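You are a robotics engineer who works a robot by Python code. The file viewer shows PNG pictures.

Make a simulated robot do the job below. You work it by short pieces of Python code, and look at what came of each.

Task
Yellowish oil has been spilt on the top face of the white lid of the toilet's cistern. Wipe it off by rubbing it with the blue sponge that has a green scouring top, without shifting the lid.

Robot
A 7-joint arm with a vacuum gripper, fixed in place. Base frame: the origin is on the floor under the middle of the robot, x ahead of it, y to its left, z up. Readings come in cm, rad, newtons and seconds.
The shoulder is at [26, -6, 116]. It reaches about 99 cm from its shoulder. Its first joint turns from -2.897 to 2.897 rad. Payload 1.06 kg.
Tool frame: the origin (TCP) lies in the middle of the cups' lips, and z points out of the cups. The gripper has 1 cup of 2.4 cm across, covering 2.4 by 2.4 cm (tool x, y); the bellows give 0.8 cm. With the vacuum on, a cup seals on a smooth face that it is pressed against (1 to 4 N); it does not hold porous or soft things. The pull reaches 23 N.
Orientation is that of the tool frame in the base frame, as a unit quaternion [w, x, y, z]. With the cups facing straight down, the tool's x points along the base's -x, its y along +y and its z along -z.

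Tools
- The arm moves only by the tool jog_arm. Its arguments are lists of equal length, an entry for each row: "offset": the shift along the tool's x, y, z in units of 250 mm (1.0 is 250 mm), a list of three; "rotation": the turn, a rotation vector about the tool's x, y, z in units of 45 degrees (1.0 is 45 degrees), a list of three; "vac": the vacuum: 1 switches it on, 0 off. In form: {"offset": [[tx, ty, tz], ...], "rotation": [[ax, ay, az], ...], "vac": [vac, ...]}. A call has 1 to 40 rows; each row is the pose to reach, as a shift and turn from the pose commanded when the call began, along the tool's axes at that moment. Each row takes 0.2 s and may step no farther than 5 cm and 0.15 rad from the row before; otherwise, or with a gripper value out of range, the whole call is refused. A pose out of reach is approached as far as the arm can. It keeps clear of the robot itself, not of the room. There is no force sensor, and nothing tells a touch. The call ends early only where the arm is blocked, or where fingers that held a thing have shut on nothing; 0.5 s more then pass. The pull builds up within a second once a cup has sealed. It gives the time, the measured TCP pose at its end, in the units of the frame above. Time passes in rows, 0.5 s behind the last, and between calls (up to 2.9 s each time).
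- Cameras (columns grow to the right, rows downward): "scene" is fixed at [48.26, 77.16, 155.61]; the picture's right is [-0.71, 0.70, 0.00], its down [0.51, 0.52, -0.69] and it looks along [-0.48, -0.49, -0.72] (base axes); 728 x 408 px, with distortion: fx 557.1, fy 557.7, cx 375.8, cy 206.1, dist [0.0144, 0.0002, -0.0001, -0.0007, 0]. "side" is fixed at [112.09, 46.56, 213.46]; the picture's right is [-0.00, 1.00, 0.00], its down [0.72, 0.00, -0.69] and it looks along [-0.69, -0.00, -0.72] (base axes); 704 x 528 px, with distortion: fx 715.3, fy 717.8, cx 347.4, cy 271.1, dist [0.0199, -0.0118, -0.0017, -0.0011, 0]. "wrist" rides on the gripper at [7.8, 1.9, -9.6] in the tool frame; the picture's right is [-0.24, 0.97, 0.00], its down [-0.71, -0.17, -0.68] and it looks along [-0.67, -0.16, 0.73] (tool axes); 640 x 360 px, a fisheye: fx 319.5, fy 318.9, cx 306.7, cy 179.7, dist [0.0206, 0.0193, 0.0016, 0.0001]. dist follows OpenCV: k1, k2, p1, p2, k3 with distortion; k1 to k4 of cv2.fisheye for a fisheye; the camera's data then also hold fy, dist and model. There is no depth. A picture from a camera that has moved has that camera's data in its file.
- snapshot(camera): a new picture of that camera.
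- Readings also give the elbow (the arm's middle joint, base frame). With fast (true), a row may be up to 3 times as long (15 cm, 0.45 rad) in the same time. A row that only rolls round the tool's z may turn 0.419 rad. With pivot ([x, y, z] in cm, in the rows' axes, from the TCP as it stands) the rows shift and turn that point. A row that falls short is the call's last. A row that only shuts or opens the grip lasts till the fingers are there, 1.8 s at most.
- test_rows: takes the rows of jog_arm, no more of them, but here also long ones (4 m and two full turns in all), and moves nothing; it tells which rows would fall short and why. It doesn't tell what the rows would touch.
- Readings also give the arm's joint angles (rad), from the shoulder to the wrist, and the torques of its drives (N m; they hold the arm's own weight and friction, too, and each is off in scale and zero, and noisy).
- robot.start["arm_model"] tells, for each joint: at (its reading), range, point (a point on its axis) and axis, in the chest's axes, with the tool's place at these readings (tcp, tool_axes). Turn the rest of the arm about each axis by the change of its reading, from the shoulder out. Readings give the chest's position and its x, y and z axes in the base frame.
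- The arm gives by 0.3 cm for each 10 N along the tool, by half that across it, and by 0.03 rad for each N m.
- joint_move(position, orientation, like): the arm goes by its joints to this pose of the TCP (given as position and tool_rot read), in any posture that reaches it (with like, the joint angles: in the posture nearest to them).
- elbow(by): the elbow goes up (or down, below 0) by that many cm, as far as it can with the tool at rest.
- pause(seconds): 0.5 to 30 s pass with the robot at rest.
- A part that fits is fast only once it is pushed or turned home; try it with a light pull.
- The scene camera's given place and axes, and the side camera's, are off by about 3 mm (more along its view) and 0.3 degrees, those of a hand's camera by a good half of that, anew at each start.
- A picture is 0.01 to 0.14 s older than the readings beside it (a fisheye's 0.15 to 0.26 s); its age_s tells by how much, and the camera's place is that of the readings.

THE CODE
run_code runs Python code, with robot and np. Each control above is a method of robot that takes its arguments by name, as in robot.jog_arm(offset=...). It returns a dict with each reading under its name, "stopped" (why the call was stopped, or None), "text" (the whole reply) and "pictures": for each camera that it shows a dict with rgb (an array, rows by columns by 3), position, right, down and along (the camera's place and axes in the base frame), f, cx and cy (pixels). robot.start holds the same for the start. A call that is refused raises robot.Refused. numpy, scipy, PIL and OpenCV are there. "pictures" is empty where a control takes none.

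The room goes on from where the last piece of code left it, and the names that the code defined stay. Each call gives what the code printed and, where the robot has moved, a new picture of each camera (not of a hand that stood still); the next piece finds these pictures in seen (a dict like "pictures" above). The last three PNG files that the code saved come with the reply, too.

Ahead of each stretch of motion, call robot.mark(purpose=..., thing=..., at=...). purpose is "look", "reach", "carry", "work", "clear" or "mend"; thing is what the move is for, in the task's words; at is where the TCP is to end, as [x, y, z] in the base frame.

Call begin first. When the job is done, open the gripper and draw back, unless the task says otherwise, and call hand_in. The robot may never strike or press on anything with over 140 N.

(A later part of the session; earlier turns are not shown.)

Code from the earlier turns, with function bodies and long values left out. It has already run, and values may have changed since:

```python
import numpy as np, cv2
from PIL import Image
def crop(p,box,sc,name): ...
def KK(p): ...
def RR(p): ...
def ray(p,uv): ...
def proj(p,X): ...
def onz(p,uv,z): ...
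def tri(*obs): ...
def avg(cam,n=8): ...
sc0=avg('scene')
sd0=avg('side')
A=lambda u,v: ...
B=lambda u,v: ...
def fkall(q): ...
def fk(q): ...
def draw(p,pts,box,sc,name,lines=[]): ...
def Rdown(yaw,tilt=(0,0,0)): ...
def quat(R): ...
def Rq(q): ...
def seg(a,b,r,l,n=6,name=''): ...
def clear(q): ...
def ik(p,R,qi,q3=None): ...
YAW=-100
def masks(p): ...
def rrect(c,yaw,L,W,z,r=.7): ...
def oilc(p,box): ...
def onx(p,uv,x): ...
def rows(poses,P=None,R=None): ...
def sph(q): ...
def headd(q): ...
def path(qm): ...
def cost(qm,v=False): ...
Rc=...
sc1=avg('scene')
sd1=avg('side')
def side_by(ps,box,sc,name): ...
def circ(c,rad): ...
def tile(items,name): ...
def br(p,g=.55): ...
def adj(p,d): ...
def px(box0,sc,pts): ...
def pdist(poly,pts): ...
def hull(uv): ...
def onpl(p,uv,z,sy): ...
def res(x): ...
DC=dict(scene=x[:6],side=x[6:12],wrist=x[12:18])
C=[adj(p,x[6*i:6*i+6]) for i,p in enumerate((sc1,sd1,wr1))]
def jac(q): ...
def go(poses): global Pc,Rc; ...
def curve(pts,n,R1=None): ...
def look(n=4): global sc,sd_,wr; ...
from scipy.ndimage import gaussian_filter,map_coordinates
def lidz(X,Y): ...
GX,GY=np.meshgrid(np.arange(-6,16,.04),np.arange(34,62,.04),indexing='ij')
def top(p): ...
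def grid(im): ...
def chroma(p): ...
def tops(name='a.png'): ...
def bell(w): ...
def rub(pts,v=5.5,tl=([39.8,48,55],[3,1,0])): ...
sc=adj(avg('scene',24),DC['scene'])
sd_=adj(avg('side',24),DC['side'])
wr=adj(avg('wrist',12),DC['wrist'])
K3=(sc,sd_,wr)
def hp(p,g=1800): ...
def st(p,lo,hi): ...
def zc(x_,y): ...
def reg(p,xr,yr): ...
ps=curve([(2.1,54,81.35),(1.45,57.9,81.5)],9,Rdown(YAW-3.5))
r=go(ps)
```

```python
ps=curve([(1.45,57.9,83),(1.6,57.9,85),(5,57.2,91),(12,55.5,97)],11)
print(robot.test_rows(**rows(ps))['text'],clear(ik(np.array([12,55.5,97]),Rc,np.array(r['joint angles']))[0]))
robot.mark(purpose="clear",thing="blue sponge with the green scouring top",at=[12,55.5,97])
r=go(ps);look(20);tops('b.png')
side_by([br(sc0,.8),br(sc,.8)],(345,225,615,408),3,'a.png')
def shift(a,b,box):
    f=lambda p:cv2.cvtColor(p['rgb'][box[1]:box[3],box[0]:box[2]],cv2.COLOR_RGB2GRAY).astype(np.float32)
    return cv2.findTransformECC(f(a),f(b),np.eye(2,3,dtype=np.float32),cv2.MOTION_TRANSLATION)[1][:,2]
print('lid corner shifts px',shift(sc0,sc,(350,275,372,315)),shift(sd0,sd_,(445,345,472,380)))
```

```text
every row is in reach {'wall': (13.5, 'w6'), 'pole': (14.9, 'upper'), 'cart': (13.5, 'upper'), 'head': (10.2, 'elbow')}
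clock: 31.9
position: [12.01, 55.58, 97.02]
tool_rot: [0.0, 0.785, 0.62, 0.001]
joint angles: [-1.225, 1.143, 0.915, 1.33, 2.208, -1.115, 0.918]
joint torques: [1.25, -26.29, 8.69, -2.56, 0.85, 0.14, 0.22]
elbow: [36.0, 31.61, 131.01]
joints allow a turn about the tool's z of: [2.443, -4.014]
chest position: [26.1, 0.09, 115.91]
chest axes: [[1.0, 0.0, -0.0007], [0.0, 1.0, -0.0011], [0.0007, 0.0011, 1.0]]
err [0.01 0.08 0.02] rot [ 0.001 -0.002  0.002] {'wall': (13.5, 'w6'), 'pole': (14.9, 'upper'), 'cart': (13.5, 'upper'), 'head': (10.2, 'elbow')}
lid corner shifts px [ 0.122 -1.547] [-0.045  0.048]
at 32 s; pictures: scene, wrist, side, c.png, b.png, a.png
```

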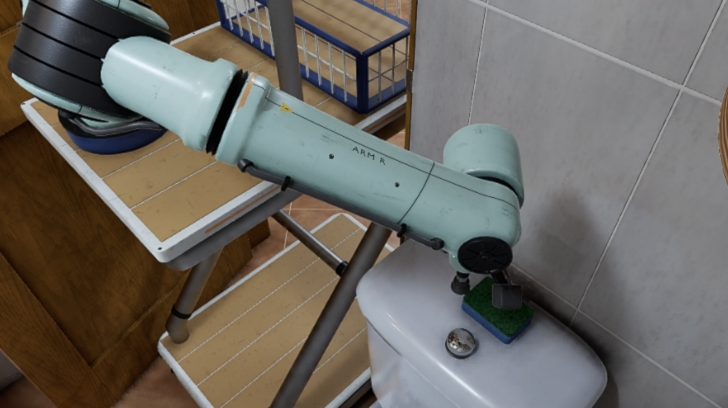

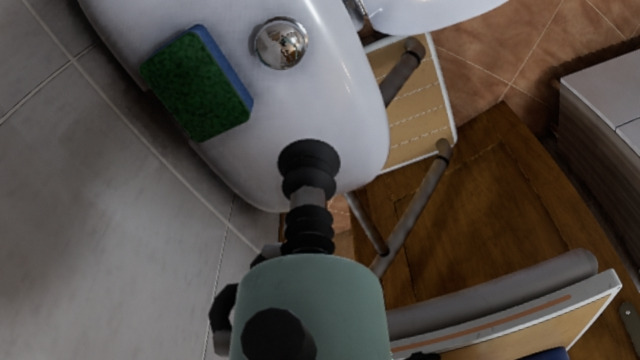

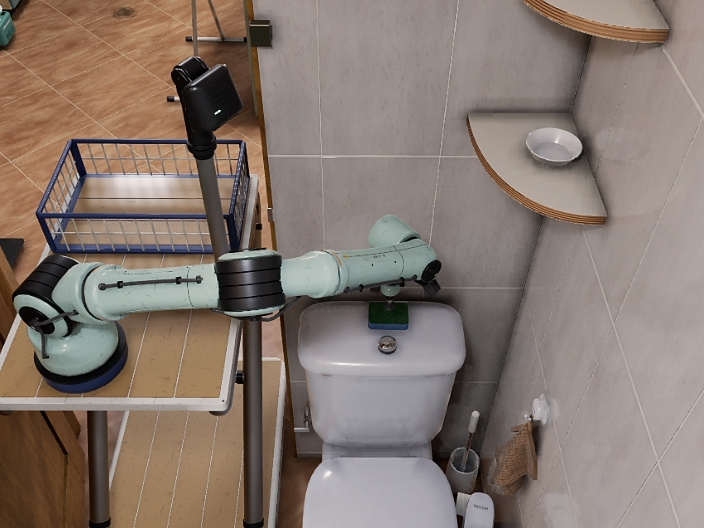

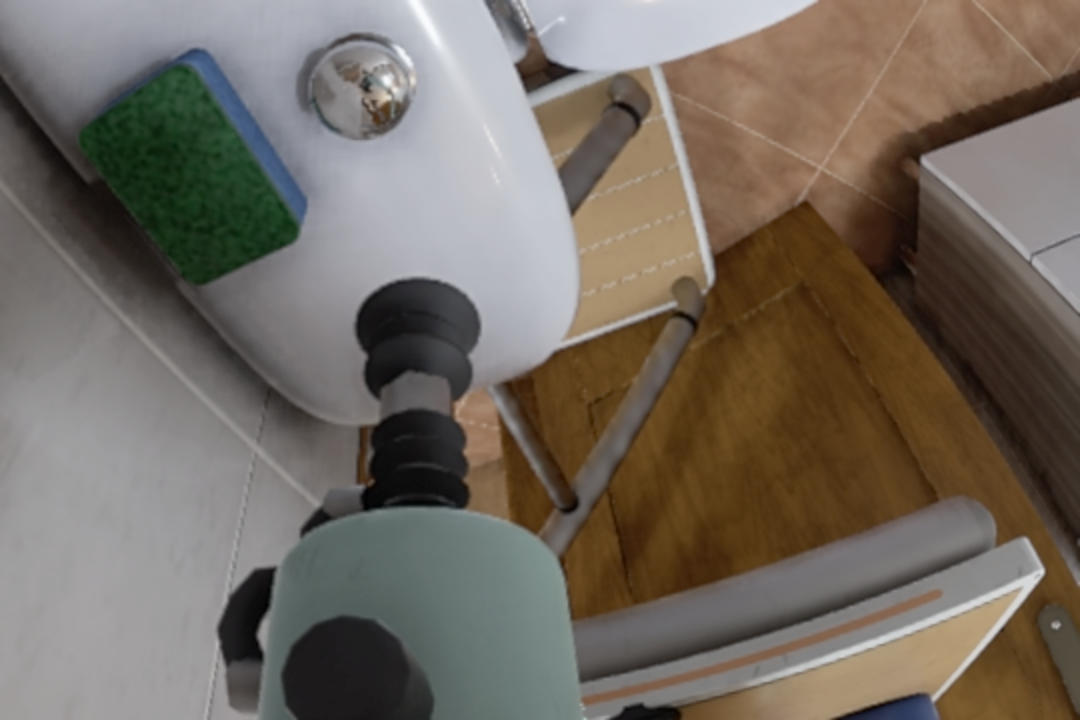

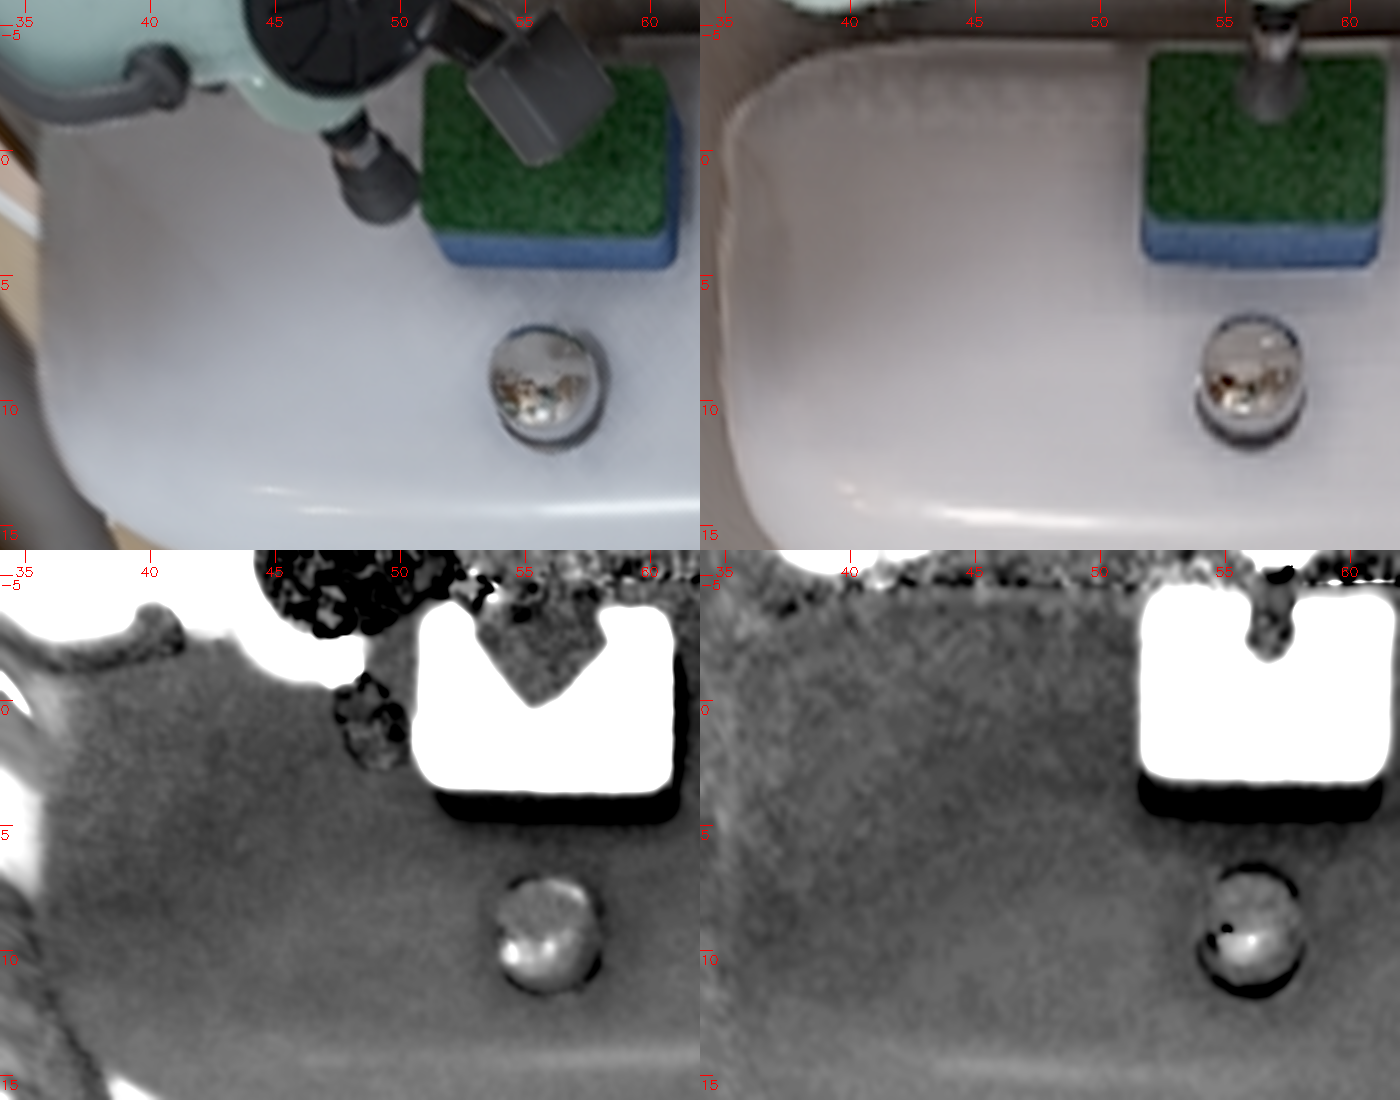

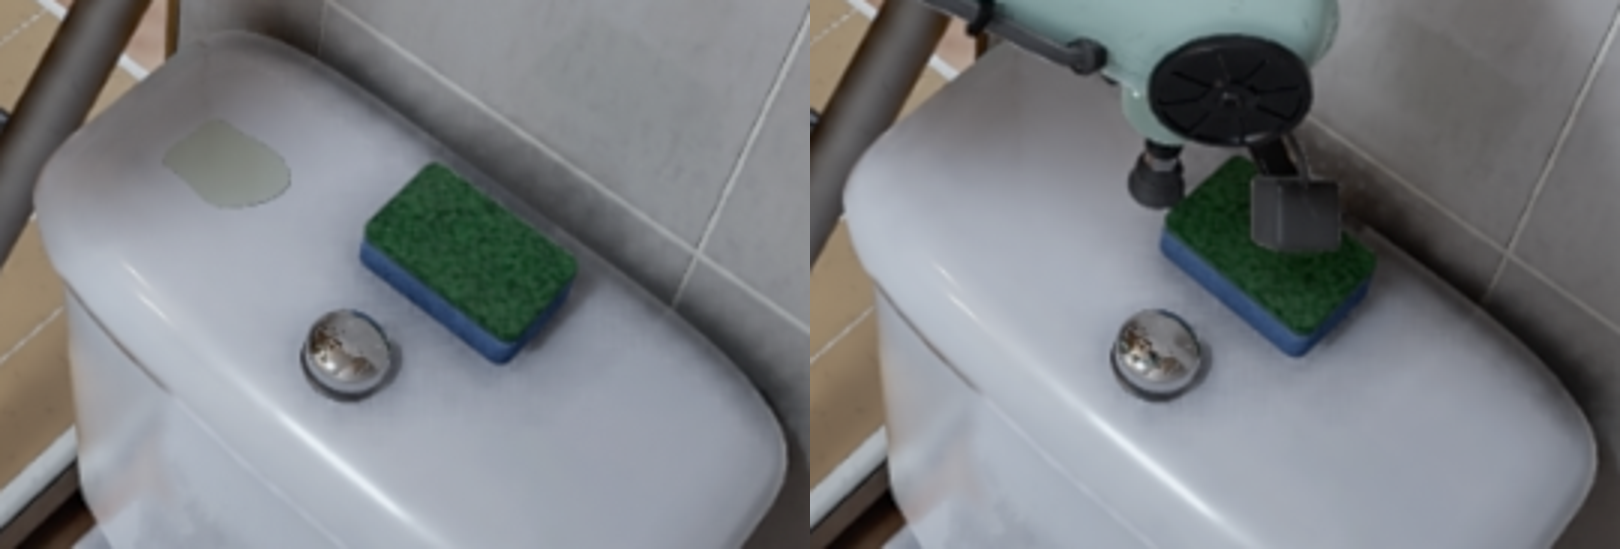

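```python
print(shift(sc1,sc,(350,275,372,315)),shift(sc1,sc,(590,355,615,400)),shift(sc0,sc,(590,355,615,400)),shift(sd1,sd_,(294,350,315,378)),shift(sd1,sd_,(445,345,472,380)))
```

```text
[-0.248  0.815] [0.286 1.695] [0.308 1.603] [0.112 1.491] [-0.011 -0.034]
at 32 s; pictures: none, as the robot has not moved
```

```python
def edge(p,a,b):
    a=np.array(a,float);b=np.array(b,float);L=np.linalg.norm(b-a);d=(b-a)/L;n=np.array([-d[1],d[0]]);t=np.arange(0,L,.05)
    g=gaussian_filter(p['rgb'].astype(float).mean(2),.7)
    pr=np.mean([map_coordinates(g,(a+k*n+t[:,None]*d)[:,::-1].T,order=3) for k in (-2,-1,0,1,2)],0);return t[np.argmax(np.abs(np.gradient(pr)))]
for n,(a,b) in dict(left=((358,270),(368,279)),frontleft=((351,291),(362,291)),right=((602,376),(613,376)),backright=((591,359),(599,351)),button=((460,355),(460,363))).items(): print('scene',n,round(edge(sc,a,b)-edge(sc0,a,b),2))
for n,(a,b) in dict(back=((430,296),(430,305)),back2=((350,296),(350,305)),right=((460,350),(470,350)),frontright=((457,364),(465,371)),button=((387,352),(387,358))).items(): print('side',n,round(edge(sd_,a,b)-edge(sd0,a,b),2))
```

```text
scene left 0.05
scene frontleft -0.1
scene right 0.0
scene backright 0.0
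scene button 0.0
side back -0.05
side back2 -0.05
side right 0.0
side frontright 0.05
side button -0.05
at 32 s; pictures: none, as the robot has not moved
```

Request:
hand_in()

```text
Handed in.
```

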